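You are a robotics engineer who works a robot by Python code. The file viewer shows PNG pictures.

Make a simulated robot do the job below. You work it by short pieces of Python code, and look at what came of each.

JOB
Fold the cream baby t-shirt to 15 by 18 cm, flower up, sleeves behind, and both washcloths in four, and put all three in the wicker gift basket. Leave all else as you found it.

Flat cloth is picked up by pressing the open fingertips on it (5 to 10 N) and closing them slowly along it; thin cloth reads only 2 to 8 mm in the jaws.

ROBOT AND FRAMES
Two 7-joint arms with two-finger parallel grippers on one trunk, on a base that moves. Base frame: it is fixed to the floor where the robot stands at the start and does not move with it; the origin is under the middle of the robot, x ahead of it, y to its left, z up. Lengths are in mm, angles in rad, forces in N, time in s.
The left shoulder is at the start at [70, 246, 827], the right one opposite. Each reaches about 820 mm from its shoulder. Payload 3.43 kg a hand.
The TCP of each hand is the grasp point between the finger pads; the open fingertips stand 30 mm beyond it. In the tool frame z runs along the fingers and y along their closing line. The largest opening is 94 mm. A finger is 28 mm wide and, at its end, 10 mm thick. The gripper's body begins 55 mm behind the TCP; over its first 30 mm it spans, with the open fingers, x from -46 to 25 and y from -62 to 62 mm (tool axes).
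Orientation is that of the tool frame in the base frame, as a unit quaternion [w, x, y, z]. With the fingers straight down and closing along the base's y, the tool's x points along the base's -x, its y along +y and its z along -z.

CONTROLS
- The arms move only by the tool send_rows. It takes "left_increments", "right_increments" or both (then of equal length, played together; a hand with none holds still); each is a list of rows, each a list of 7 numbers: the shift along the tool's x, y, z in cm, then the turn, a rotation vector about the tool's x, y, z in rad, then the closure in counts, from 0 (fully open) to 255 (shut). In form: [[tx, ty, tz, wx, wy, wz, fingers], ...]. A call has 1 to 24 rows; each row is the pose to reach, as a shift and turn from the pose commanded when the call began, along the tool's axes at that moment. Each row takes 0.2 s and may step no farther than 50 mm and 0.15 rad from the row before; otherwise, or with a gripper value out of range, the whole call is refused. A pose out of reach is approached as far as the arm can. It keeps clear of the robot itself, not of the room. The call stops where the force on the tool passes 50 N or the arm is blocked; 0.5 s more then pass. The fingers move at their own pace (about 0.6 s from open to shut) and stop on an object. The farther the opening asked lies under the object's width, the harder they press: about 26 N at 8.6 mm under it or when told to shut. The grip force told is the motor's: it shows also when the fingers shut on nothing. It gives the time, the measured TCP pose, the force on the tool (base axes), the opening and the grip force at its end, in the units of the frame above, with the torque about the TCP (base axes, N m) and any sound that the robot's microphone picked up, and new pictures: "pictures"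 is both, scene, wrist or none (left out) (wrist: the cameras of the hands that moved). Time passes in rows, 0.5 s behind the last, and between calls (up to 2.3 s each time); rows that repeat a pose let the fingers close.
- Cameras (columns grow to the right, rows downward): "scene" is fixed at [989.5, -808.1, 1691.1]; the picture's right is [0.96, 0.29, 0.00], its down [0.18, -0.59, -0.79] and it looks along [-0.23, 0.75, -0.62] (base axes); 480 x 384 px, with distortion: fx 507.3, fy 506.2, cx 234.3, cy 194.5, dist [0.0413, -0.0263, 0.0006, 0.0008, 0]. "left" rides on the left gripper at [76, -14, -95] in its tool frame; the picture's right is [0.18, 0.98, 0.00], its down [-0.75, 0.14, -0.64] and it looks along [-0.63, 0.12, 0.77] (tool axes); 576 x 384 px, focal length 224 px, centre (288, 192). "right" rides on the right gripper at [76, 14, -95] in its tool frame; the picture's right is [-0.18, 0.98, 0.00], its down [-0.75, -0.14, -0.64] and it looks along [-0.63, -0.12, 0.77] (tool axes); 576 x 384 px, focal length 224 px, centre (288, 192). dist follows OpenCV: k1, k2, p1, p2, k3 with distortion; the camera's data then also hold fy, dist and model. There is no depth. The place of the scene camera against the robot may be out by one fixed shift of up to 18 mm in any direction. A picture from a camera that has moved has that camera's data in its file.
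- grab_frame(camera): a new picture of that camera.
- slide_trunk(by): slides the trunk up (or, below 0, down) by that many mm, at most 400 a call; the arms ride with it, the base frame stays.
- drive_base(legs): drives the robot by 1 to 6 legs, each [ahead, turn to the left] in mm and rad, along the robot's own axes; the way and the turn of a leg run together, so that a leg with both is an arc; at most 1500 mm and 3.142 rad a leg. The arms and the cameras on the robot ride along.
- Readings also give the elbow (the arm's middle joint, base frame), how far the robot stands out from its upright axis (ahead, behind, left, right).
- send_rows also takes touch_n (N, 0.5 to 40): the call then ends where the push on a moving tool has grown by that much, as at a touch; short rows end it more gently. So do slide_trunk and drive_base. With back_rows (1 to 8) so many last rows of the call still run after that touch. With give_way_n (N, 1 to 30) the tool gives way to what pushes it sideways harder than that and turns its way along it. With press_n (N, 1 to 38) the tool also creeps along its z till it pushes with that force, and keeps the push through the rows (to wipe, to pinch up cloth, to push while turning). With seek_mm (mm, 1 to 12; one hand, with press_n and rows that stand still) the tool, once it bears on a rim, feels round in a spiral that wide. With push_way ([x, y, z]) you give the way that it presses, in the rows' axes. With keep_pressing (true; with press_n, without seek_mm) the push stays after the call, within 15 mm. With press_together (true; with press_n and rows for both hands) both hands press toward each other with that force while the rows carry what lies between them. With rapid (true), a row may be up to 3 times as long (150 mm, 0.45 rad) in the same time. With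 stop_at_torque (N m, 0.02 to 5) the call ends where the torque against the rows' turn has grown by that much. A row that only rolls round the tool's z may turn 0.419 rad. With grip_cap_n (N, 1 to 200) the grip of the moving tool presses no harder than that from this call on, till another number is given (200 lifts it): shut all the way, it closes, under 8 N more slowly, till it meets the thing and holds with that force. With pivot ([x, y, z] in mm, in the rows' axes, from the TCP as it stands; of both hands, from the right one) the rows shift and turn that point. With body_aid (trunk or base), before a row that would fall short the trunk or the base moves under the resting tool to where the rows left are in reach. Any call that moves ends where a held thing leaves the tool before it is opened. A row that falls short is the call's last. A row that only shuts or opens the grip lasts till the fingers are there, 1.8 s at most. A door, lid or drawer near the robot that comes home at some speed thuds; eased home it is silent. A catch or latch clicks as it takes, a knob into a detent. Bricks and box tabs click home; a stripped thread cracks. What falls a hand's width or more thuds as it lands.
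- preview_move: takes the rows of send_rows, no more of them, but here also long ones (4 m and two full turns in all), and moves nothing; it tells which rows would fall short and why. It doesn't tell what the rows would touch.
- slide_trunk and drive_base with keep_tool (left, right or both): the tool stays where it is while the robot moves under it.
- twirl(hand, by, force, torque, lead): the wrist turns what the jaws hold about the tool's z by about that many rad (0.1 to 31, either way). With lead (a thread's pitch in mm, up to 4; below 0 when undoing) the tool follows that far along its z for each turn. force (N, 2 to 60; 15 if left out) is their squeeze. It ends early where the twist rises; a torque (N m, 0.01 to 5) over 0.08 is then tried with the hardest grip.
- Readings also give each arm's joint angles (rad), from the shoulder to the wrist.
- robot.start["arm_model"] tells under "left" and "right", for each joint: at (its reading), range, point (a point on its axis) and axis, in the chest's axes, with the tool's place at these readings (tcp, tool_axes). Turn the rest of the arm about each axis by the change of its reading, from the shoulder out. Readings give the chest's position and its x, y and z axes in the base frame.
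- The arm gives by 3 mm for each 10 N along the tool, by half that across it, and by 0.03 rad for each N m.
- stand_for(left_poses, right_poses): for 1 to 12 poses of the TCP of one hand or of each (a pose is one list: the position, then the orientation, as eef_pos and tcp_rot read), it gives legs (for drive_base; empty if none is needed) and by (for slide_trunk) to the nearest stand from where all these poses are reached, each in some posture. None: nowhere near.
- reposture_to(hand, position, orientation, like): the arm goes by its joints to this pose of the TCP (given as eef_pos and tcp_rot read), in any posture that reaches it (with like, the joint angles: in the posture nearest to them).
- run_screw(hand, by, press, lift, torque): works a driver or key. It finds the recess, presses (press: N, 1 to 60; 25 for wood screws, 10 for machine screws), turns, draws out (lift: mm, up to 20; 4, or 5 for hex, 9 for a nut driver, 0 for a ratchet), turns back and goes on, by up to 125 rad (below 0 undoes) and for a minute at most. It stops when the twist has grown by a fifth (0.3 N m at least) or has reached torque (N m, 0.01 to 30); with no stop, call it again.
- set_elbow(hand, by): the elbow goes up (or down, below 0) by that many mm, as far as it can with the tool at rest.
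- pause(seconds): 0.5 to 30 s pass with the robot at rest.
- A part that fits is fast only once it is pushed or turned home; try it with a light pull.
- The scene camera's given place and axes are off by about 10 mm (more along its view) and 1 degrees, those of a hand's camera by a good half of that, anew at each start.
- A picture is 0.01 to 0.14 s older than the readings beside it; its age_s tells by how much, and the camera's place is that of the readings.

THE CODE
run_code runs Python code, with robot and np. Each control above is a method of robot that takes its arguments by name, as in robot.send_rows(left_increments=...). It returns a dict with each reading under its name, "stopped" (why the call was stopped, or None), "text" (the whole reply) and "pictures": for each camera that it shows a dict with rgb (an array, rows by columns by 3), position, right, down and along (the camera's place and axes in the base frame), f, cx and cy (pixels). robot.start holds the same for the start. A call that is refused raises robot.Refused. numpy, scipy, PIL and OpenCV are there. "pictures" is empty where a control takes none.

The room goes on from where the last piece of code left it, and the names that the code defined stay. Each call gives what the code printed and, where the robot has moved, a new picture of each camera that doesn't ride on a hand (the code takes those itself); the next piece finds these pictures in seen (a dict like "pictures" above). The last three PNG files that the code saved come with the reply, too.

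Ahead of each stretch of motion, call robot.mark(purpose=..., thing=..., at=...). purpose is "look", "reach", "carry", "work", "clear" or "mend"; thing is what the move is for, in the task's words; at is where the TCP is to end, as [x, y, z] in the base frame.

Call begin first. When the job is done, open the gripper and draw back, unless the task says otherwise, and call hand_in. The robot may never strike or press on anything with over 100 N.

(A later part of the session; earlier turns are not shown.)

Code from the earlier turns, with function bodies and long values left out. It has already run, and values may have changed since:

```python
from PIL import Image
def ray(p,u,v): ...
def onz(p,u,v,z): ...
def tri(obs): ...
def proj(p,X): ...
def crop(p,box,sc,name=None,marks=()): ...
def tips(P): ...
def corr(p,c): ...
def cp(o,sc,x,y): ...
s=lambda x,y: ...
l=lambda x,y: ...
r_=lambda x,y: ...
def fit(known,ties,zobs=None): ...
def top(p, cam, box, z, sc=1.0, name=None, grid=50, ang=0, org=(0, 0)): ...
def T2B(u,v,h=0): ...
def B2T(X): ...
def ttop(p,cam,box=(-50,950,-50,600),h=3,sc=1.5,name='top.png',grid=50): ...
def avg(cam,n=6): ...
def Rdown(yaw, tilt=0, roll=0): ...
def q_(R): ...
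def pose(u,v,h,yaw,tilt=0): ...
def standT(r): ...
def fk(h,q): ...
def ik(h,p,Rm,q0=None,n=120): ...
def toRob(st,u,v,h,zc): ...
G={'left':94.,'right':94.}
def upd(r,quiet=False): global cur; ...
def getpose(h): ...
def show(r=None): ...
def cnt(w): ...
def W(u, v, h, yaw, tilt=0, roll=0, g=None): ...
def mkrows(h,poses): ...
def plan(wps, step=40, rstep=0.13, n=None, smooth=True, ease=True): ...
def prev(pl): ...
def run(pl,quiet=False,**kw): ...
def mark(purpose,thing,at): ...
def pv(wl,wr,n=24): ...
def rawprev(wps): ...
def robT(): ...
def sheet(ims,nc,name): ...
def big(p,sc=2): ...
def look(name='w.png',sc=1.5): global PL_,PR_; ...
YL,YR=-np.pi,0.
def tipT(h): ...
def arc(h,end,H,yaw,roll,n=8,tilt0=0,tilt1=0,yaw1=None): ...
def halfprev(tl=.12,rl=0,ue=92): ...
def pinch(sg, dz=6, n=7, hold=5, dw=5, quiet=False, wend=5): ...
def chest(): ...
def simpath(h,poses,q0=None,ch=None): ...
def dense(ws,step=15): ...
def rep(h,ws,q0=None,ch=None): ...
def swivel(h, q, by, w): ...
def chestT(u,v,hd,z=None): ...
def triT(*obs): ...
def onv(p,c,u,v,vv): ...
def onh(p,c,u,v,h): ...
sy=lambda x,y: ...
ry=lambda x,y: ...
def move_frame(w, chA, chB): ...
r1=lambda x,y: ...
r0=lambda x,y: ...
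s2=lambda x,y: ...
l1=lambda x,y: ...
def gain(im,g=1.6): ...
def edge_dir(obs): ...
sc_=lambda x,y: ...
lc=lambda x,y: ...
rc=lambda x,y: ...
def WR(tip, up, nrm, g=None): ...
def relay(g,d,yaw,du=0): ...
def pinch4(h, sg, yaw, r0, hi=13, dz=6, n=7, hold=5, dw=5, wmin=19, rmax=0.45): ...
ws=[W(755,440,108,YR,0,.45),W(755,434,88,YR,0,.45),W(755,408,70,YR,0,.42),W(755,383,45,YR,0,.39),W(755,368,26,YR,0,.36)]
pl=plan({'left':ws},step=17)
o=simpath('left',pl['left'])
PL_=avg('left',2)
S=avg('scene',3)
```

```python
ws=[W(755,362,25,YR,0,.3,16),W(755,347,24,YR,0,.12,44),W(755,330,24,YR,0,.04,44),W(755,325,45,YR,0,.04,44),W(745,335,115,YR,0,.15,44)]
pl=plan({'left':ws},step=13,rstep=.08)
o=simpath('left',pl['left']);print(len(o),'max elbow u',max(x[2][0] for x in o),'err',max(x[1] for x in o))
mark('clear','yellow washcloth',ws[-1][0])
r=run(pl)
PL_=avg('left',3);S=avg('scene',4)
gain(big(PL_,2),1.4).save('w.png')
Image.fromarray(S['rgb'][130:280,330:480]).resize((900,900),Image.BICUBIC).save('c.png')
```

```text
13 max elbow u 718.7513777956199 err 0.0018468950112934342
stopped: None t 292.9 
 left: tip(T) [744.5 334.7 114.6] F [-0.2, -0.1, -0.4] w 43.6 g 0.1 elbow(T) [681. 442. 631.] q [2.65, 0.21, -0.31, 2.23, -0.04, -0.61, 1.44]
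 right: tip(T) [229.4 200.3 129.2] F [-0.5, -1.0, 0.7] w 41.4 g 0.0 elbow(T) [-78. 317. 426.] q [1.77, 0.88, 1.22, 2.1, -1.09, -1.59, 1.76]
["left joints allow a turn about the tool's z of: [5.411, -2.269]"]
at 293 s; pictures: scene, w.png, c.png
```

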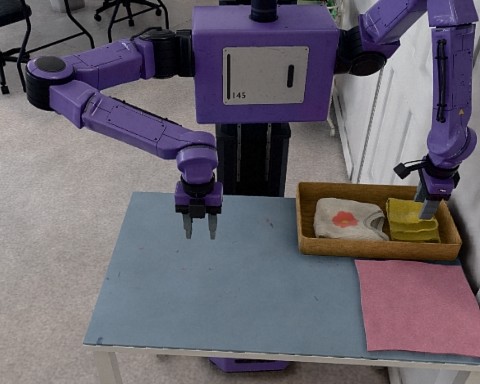

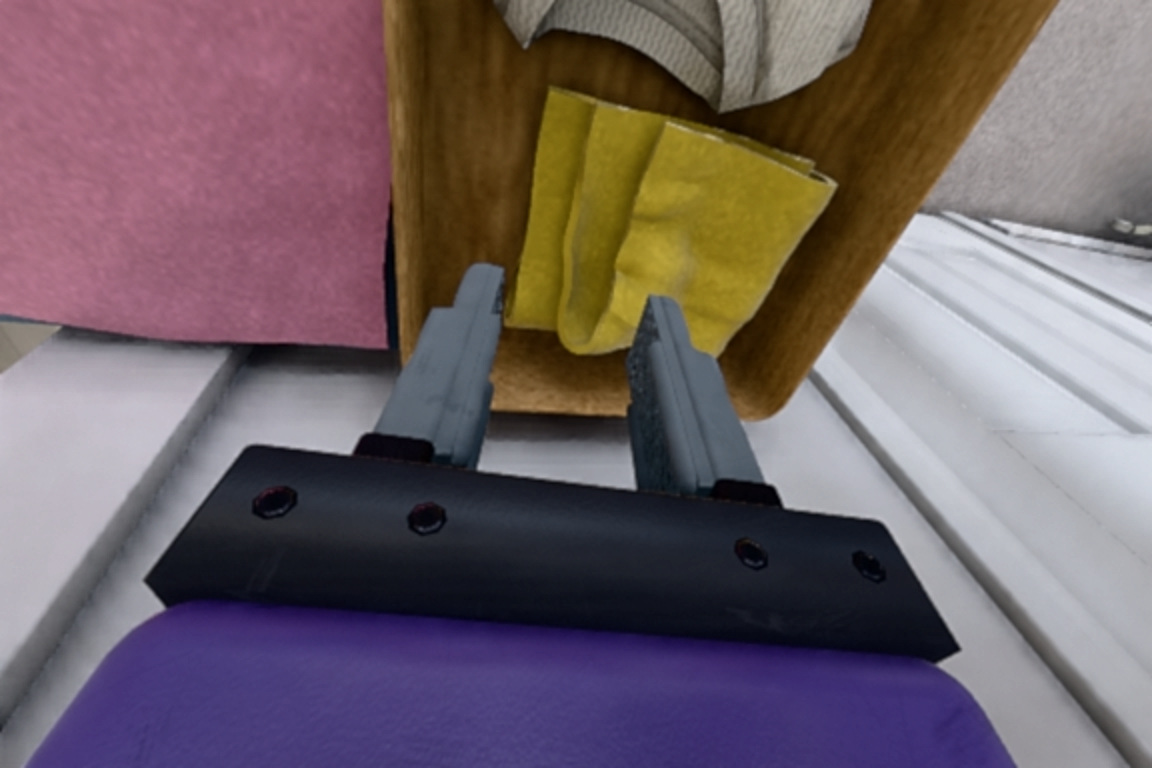

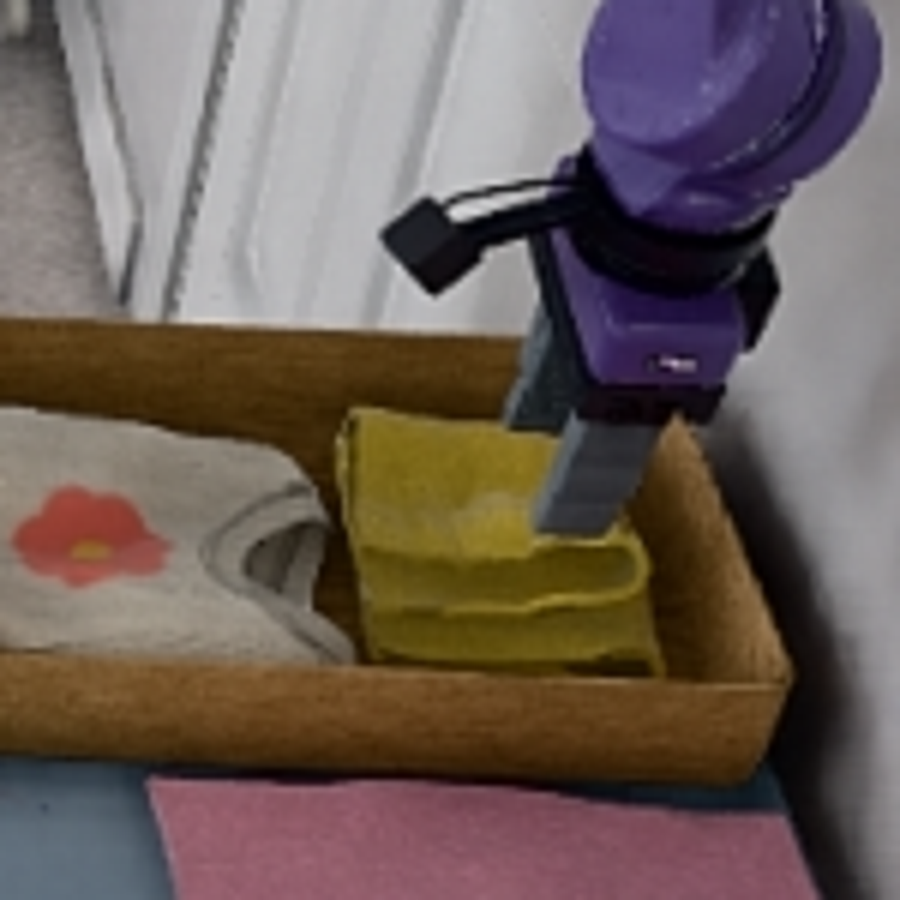

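```python
def sc6(x,y): return (S,'scene',330+x/6,130+y/6)
def lc(x,y): return (PL_,'left',x/2,y/2)
print('bottom corner -u',triT(lc(551,87),sc6(372,655)),onh(PL_,'left',551/2,87/2,12))
print('2nd corner',triT(lc(597,104),sc6(368,607)))
print('top corner',triT(lc(667,122),sc6(358,552)))
print('spine top -u',triT(lc(836,184),sc6(352,412)))
print('bottom +u',triT(lc(507,325),sc6(660,668)))
print('tube +u',triT(lc(585,352),sc6(648,570)))
a=ttop(PL_,'left',(660,860,280,500),20,4,None,20);b=ttop(S,'scene',(660,860,280,500),20,4,None,20)
sheet([gain(a,1.5),gain(b,1.3)],2,'c.png')
gain(Image.fromarray(PL_['rgb'][30:190,240:430]).resize((1330,1120),Image.BICUBIC),1.6).save('w.png')
```

```text
bottom corner -u (array([695., 332.,  12.]), [0.6, 0.6]) [696. 332.  12.]
2nd corner (array([696., 351.,  21.]), [1.3, 1.3])
top corner (array([697., 382.,  24.]), [1.1, 1.1])
spine top -u (array([708., 472.,  28.]), [0.6, 0.6])
bottom +u (array([810., 324.,  19.]), [1.2, 1.2])
tube +u (array([813., 368.,  35.]), [1.7, 1.7])
at 293 s; pictures: c.png, w.png
```

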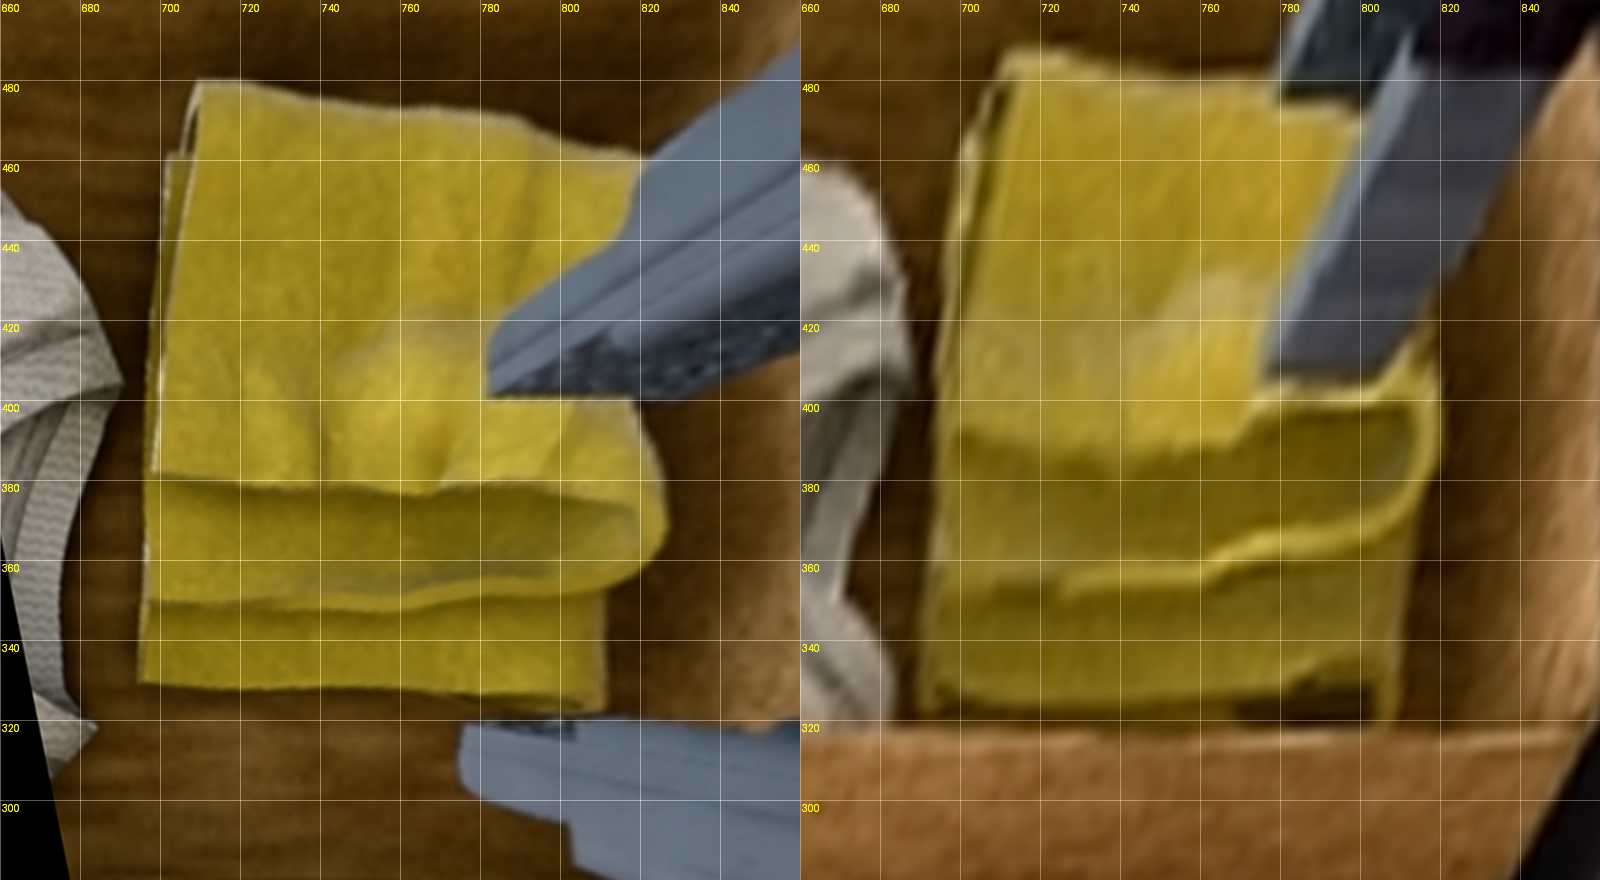

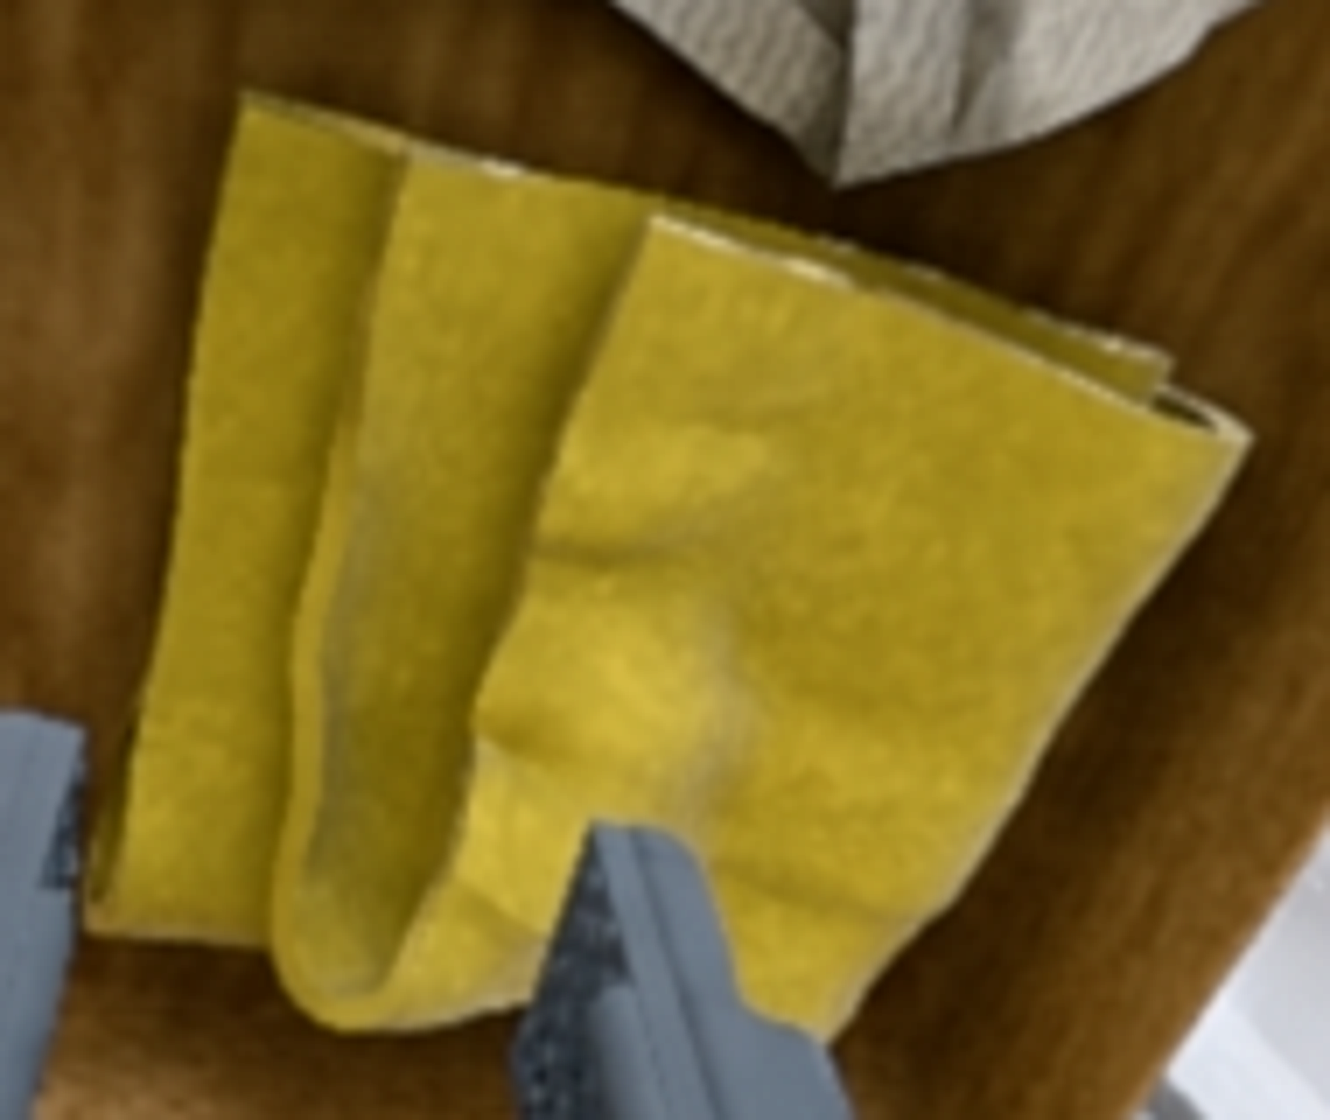

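```python
tg=W(752,383,28,YR-.06,0,.05,34)
mark('mend','yellow washcloth',tg[0])
pl=plan({'left':[W(751,381,55,YR-.05,0,.07,34),tg]},step=25)
o=simpath('left',pl['left']);print(len(o),'max elbow u',max(x[2][0] for x in o),'err',max(x[1] for x in o),o[-1][0])
r=run(pl)
PL_=avg('left',2);a=gain(Image.fromarray(PL_['rgb'][20:240,190:450]).resize((910,770),Image.BICUBIC),1.5)
r=pinch({'left':+1},dz=5,hold=4,n=5)
PL_=avg('left',2);b=gain(Image.fromarray(PL_['rgb'][20:240,190:450]).resize((910,770),Image.BICUBIC),1.5)
sheet([a,b],2,'w.png')
```

```text
6 max elbow u 724.4842180917752 err 0.0007881823736797085 [ 2.43  0.35 -0.38  2.32 -0.27 -0.1   1.22]
stopped: None t 294.7 
 left: tip(T) [752.  383.7  28.3] F [-0.2, -0.2, 0.3] w 33.5 g 0.1 elbow(T) [724. 407. 581.] q [2.43, 0.34, -0.38, 2.32, -0.25, -0.1, 1.2]
 right: tip(T) [229.4 200.3 129.2] F [-0.7, -0.9, 0.9] w 41.4 g 0.0 elbow(T) [-78. 317. 426.] q [1.77, 0.88, 1.22, 2.1, -1.09, -1.59, 1.76]
["left joints allow a turn about the tool's z of: [5.411, -3.142]"]
stopped: None t 297.6 
 left: tip(T) [753.1 397.7  19.8] F [0.1, -2.1, 3.6] w 10.1 g 25.7 elbow(T) [729. 404. 574.] q [2.4, 0.36, -0.4, 2.34, -0.27, -0.04, 1.16]
 right: tip(T) [229.1 200.3 129.2] F [-0.4, -0.6, 0.7] w 41.4 g 0.1 elbow(T) [-78. 317. 426.] q [1.76, 0.88, 1.22, 2.1, -1.09, -1.59, 1.76]
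at 298 s; pictures: scene, w.png
```

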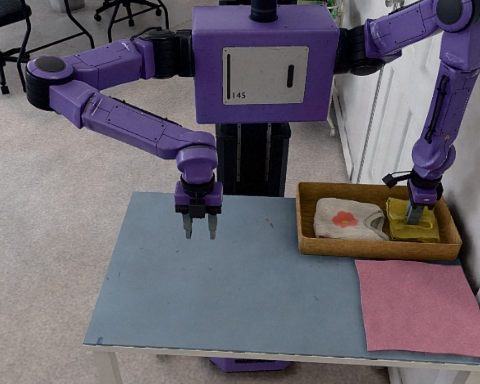

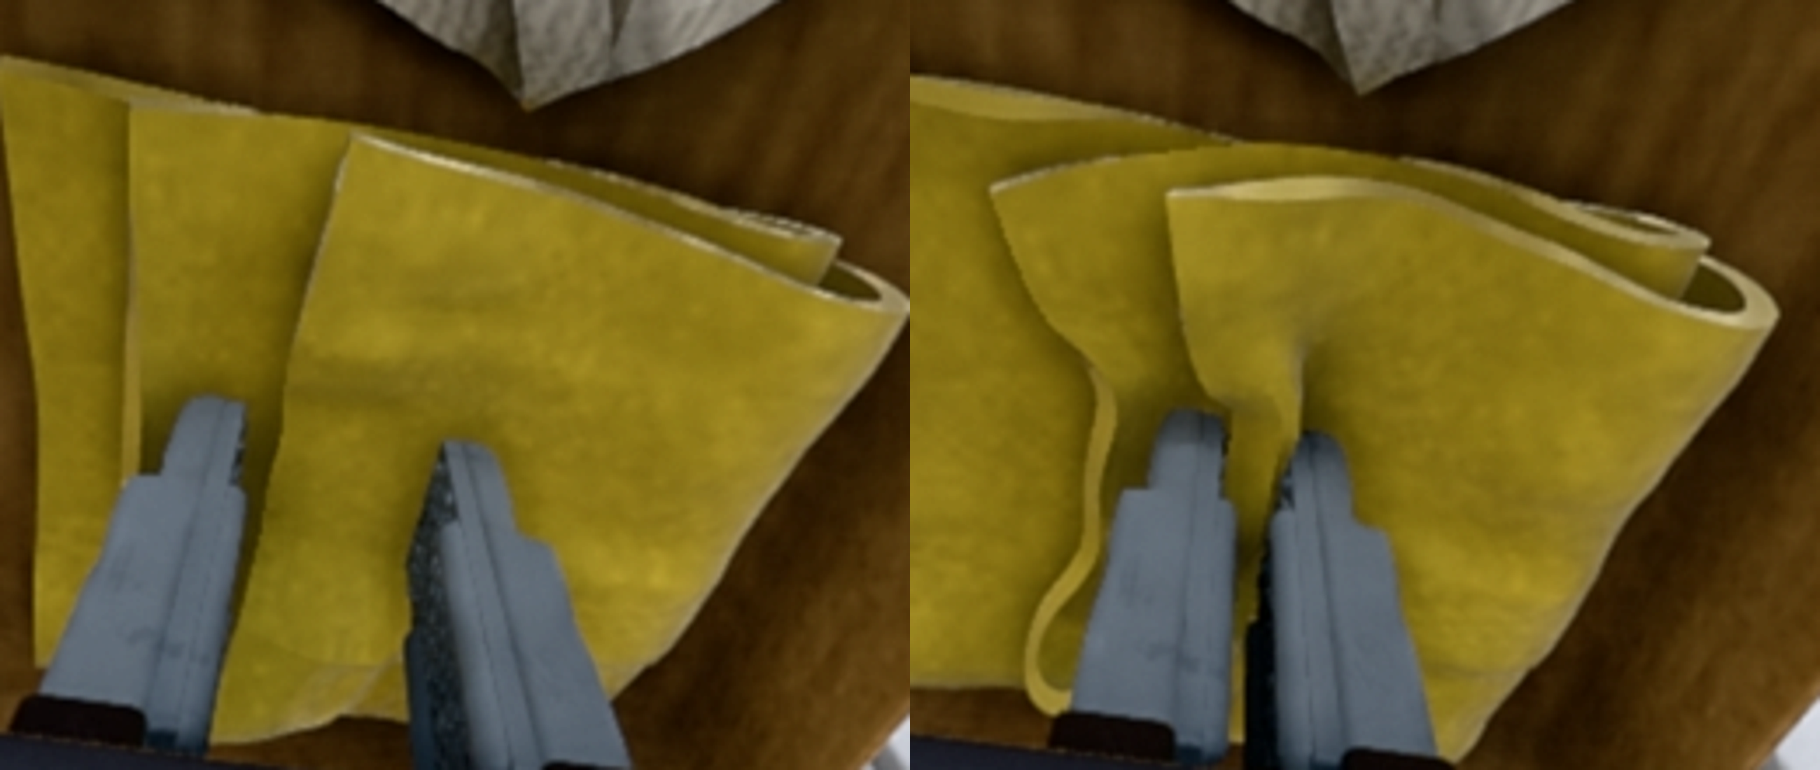

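```python
r=run(plan({'left':[W(753,393,34,YR-.05,0,.12),W(752,367,38,YR-.04,0,.25)]},step=10))
PL_=avg('left',2);S=avg('scene',3)
a=gain(Image.fromarray(PL_['rgb'][20:240,170:460]).resize((1015,770),Image.BICUBIC),1.5)
b=gain(Image.fromarray(S['rgb'][170:260,370:470]).resize((900,810),Image.BICUBIC),1.3)
sheet([a,b],2,'w.png')
gain(ttop(PL_,'left',(660,860,280,500),18,4,None,20),1.5).save('c.png')
```

```text
stopped: None t 299.3 
 left: tip(T) [752.1 367.9  36.9] F [0.9, 0.5, -0.6] w 9.7 g 25.0 elbow(T) [698. 385. 574.] q [2.36, 0.25, -0.3, 2.15, -0.08, -0.46, 1.35]
 right: tip(T) [229.3 200.2 129.2] F [-0.7, -0.6, 0.6] w 41.4 g 0.1 elbow(T) [-78. 317. 426.] q [1.77, 0.88, 1.22, 2.1, -1.09, -1.59, 1.76]
["left joints allow a turn about the tool's z of: [5.411, -2.443]"]
at 299 s; pictures: scene, c.png
```

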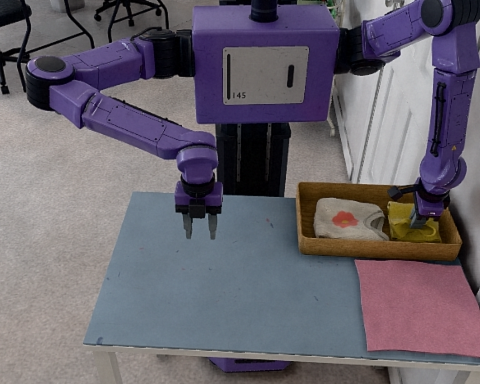

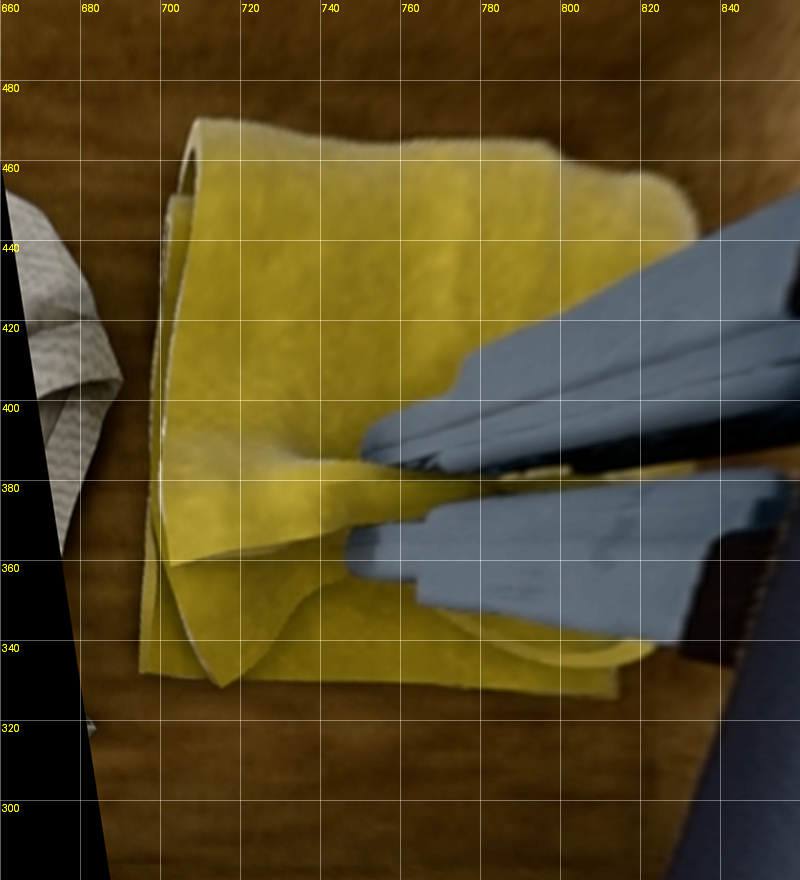

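View /w.png

```text
The path /w.png does not exist. Please provide a valid path.
```

```python
import os;print(os.getcwd())
a=gain(Image.fromarray(PL_['rgb'][20:240,170:460]).resize((1015,770),Image.BICUBIC),1.5)
b=gain(Image.fromarray(S['rgb'][170:260,370:470]).resize((800,720),Image.BICUBIC),1.3)
im=Image.new('RGB',(1815,770));im.paste(a,(0,0));im.paste(b,(1015,0));im.save('w.png')
```

```text
/workdir/runs/start0
at 299 s; pictures: w.png
```

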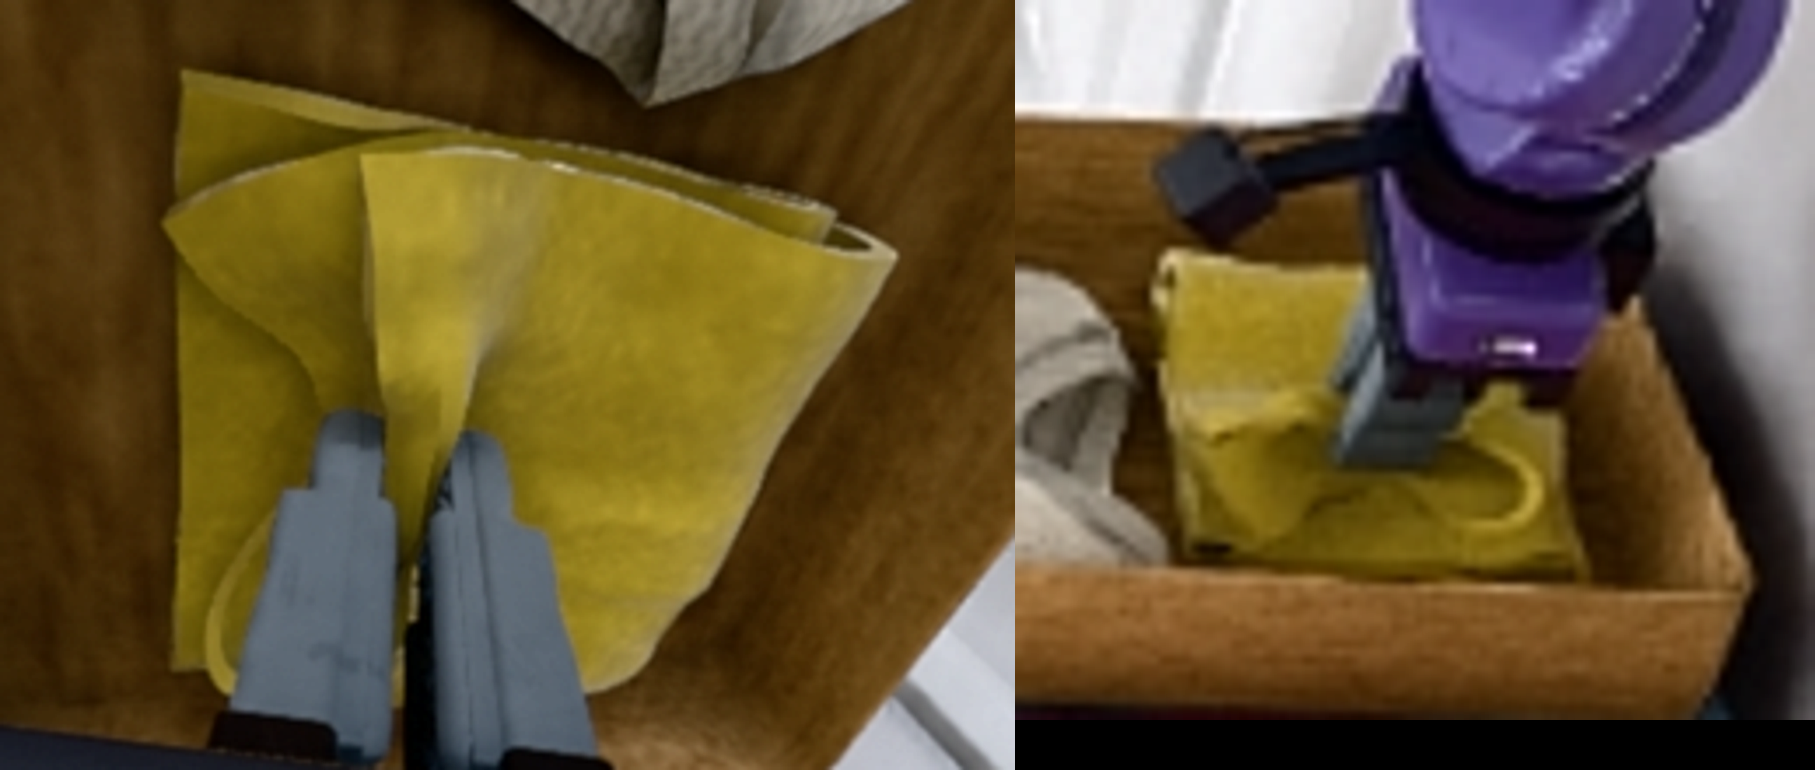

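```python
ws=[W(752,373,28,YR-.04,0,.22,0),W(752,370,27,YR-.04,0,.2,16),W(752,357,28,YR-.04,0,.15,42),W(752,352,58,YR-.04,0,.2,42)]
r=run(plan({'left':ws},step=10))
PL_=avg('left',2);S=avg('scene',4)
a=gain(Image.fromarray(PL_['rgb'][20:240,190:480]).resize((1015,770),Image.BICUBIC),1.5)
b=gain(Image.fromarray(S['rgb'][170:260,370:470]).resize((800,720),Image.BICUBIC),1.3)
im=Image.new('RGB',(1815,770));im.paste(a,(0,0));im.paste(b,(1015,0));im.save('w.png')
a=ttop(PL_,'left',(660,860,280,500),20,4,None,20);b=ttop(S,'scene',(660,860,280,500),20,4,None,20)
sheet([gain(a,1.5),gain(b,1.3)],2,'c.png')
```

```text
stopped: None t 301.2 
 left: tip(T) [752.1 351.7  57.9] F [0.4, 0.4, -1.1] w 42.8 g 0.1 elbow(T) [693. 400. 592.] q [2.44, 0.24, -0.31, 2.18, -0.06, -0.48, 1.34]
 right: tip(T) [229.4 200.3 129.2] F [-0.6, -0.7, 1.1] w 41.4 g 0.1 elbow(T) [-78. 317. 426.] q [1.77, 0.88, 1.22, 2.1, -1.09, -1.59, 1.76]
["left joints allow a turn about the tool's z of: [5.585, -2.443]"]
at 301 s; pictures: scene, w.png, c.png
```

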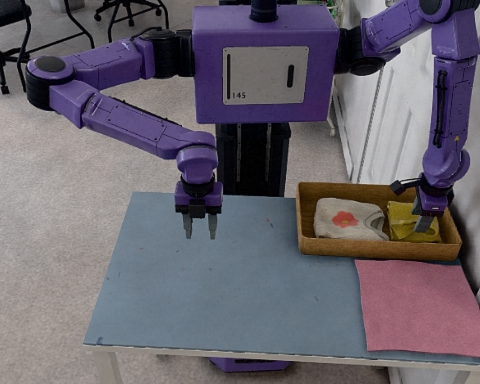

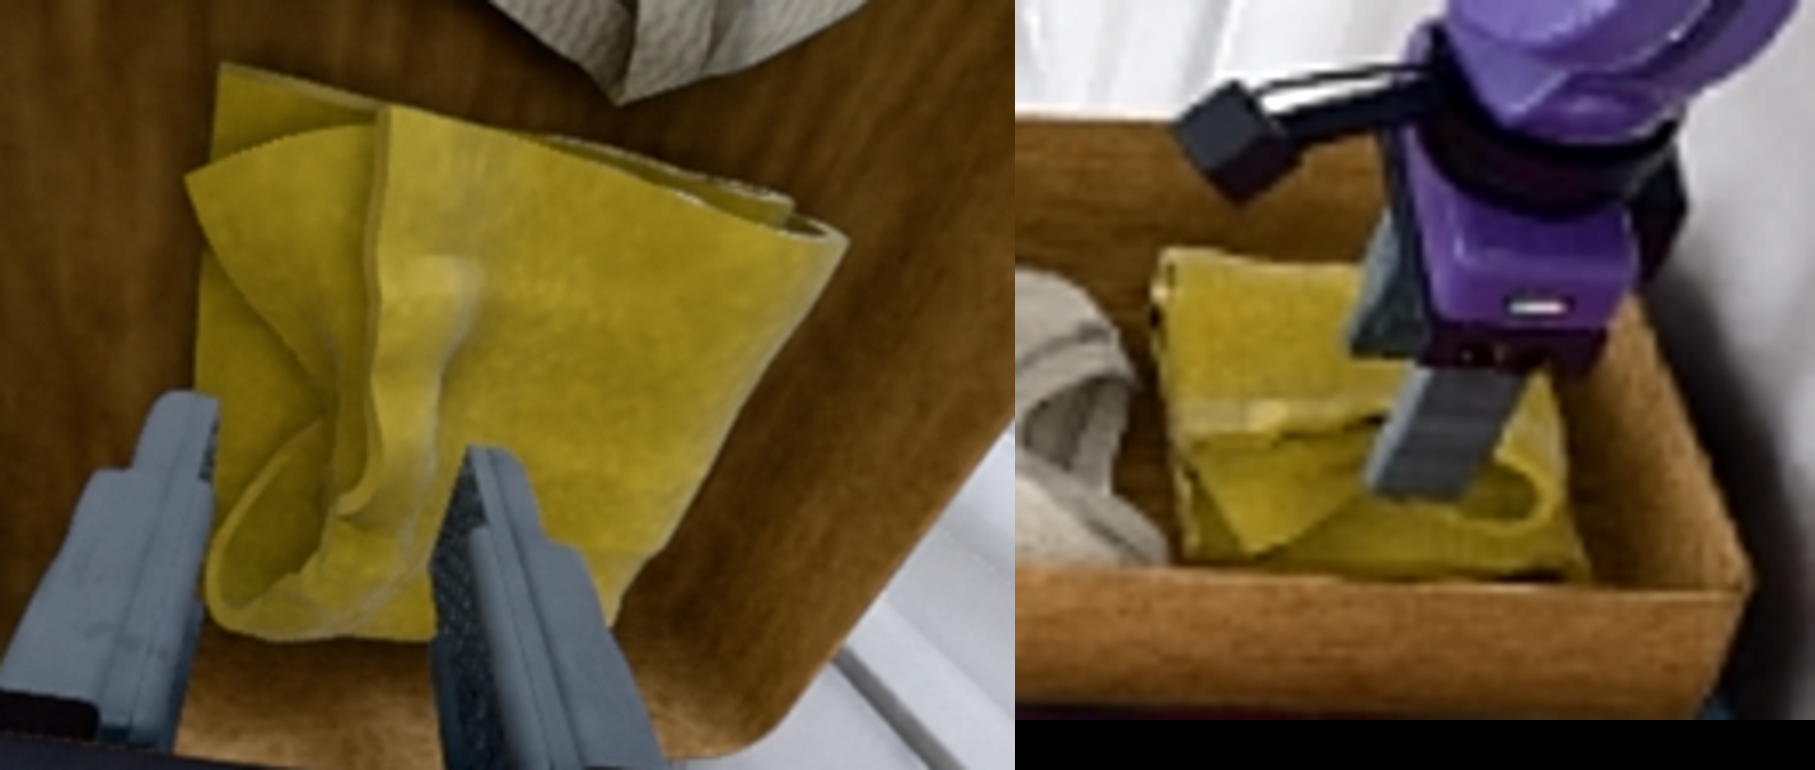

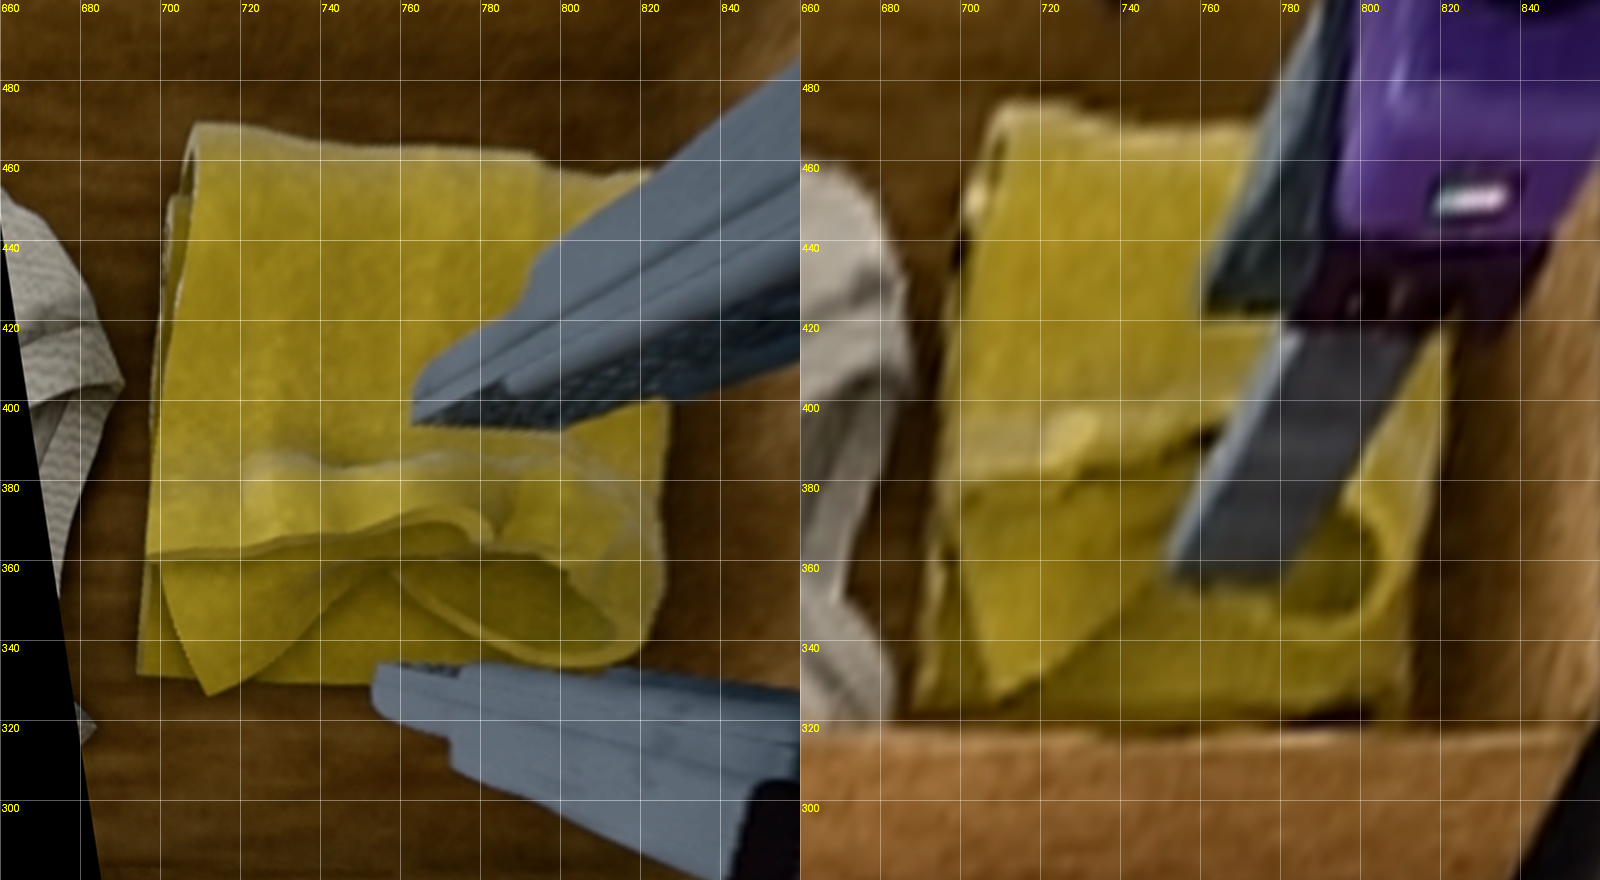

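```python
mark('mend','yellow washcloth',W(753,368,24,YR-.04,0,.15)[0])
ws=[W(753,364,40,YR-.04,0,.15,46),W(753,365,24,YR-.04,0,.15,46),W(753,367,23,YR-.04,0,.15,25),W(753,368,23,YR-.04,0,.15,8)]
pl=plan({'left':ws[:2]},step=15);pl['left']+=[ws[2],ws[3],(ws[3][0],ws[3][1],0.),(ws[3][0],ws[3][1],0.)]
r=run(pl)
PL_=avg('left',2);a=gain(Image.fromarray(PL_['rgb'][20:240,190:450]).resize((910,770),Image.BICUBIC),1.5)
r=run(plan({'left':[W(753,372,52,YR-.04,0,.35)]},step=12))
PL_=avg('left',2);b=gain(Image.fromarray(PL_['rgb'][20:240,190:450]).resize((910,770),Image.BICUBIC),1.5)
sheet([a,b],2,'w.png')
S=avg('scene',3);gain(Image.fromarray(S['rgb'][170:260,370:470]).resize((800,720),Image.BICUBIC),1.3).save('c.png')
```

```text
stopped: None t 303.0 
 left: tip(T) [752.4 368.   23.4] F [0.0, -0.7, 2.5] w 7.6 g 23.1 elbow(T) [706. 386. 569.] q [2.35, 0.28, -0.32, 2.2, -0.12, -0.28, 1.27]
 right: tip(T) [229.3 200.5 129.2] F [-0.5, -0.6, 0.4] w 41.4 g 0.0 elbow(T) [-78. 317. 426.] q [1.76, 0.88, 1.22, 2.1, -1.09, -1.59, 1.76]
["left joints allow a turn about the tool's z of: [5.411, -2.793]"]
stopped: None t 304.4 
 left: tip(T) [753.1 372.1  51.7] F [1.3, 0.4, -0.4] w 7.6 g 22.5 elbow(T) [686. 383. 577.] q [2.37, 0.21, -0.3, 2.12, -0.04, -0.63, 1.41]
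 right: tip(T) [229.3 200.2 129.2] F [-0.3, -0.1, 0.6] w 41.4 g 0.0 elbow(T) [-78. 317. 426.] q [1.77, 0.88, 1.22, 2.1, -1.09, -1.59, 1.76]
["left joints allow a turn about the tool's z of: [5.585, -2.269]"]
at 304 s; pictures: scene, w.png, c.png
```

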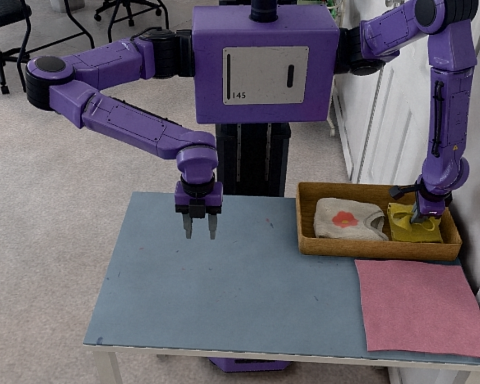

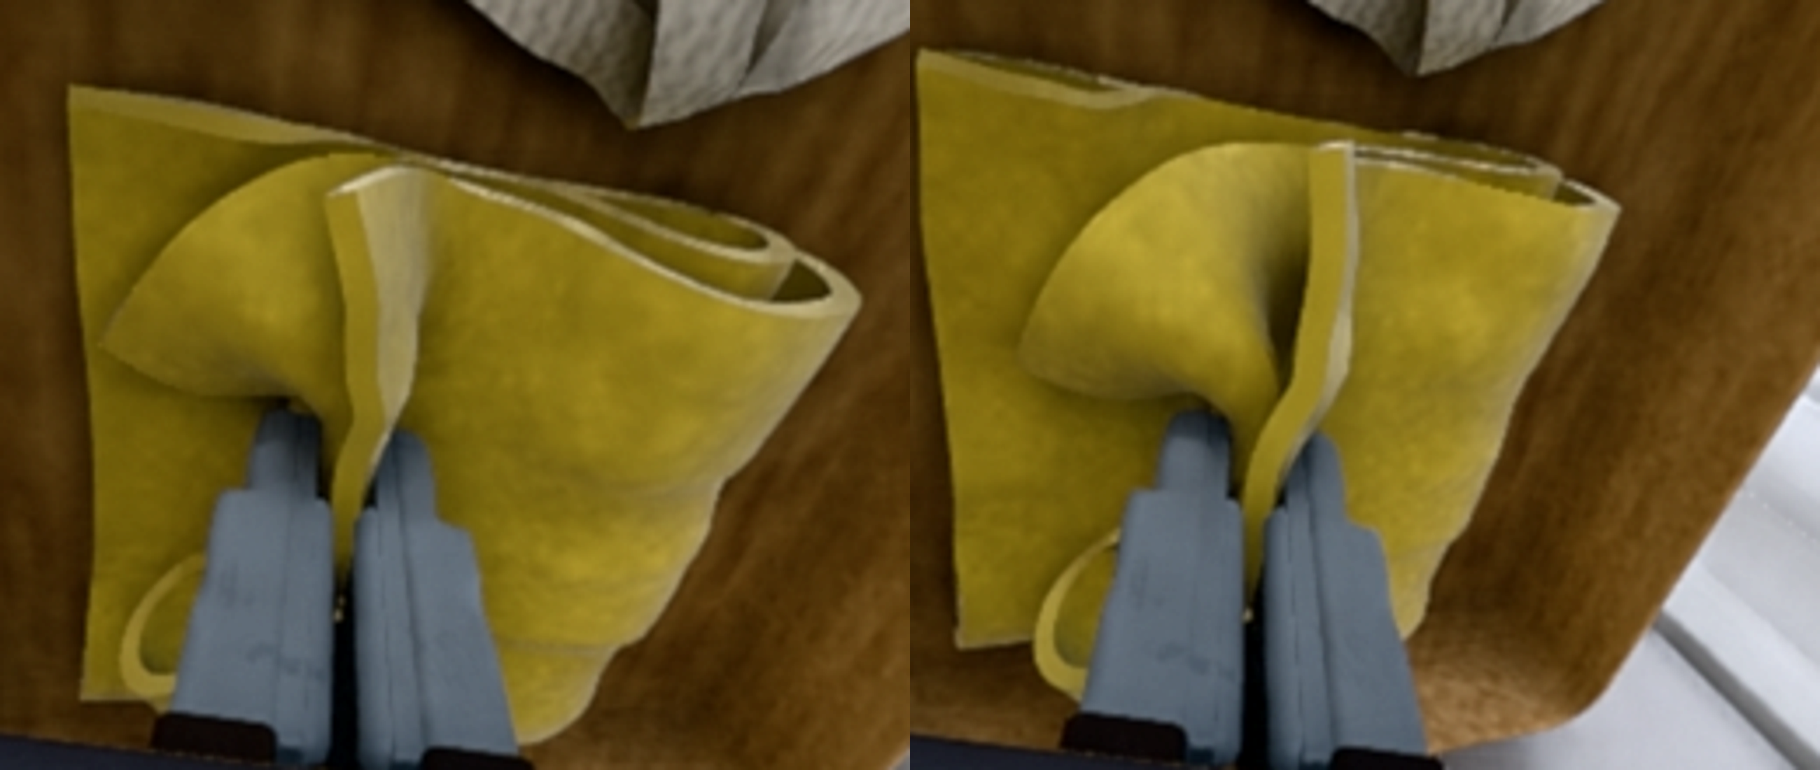

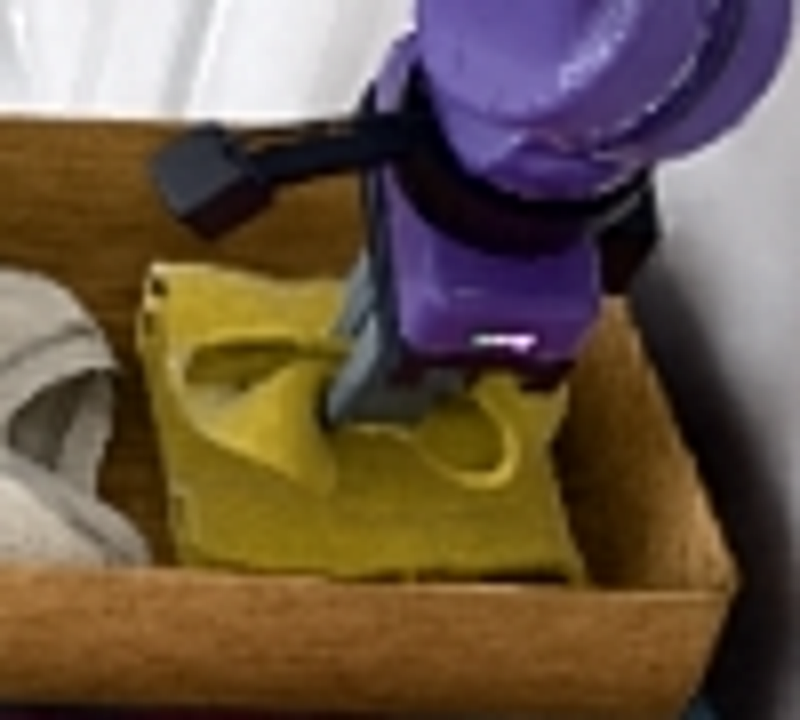

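```python
ws=[W(753,367,51,YR-.04,0,.35,18),W(753,352,49,YR-.04,0,.25,54),W(753,348,62,YR-.04,0,.25,54)]
r=run(plan({'left':ws},step=10))
def both():
    global PL_,S
    PL_=avg('left',2);S=avg('scene',4)
    a=gain(Image.fromarray(PL_['rgb'][20:240,190:480]).resize((1015,770),Image.BICUBIC),1.5)
    b=gain(Image.fromarray(S['rgb'][170:260,370:470]).resize((800,720),Image.BICUBIC),1.3)
    im=Image.new('RGB',(1815,770));im.paste(a,(0,0));im.paste(b,(1015,0));im.save('w.png')
    a=ttop(PL_,'left',(660,860,280,500),20,4,None,20);b=ttop(S,'scene',(660,860,280,500),20,4,None,20)
    sheet([gain(a,1.5),gain(b,1.3)],2,'c.png')
both()
```

```text
stopped: None t 305.6 
 left: tip(T) [753.2 348.2  61.5] F [0.4, 0.1, 0.0] w 53.6 g 0.0 elbow(T) [690. 394. 588.] q [2.42, 0.22, -0.29, 2.12, -0.04, -0.58, 1.38]
 right: tip(T) [229.4 200.3 129.2] F [-0.6, -1.0, 0.5] w 41.4 g 0.1 elbow(T) [-78. 317. 426.] q [1.77, 0.88, 1.22, 2.1, -1.09, -1.59, 1.76]
["left joints allow a turn about the tool's z of: [5.411, -2.443]"]
at 306 s; pictures: scene, w.png, c.png
```

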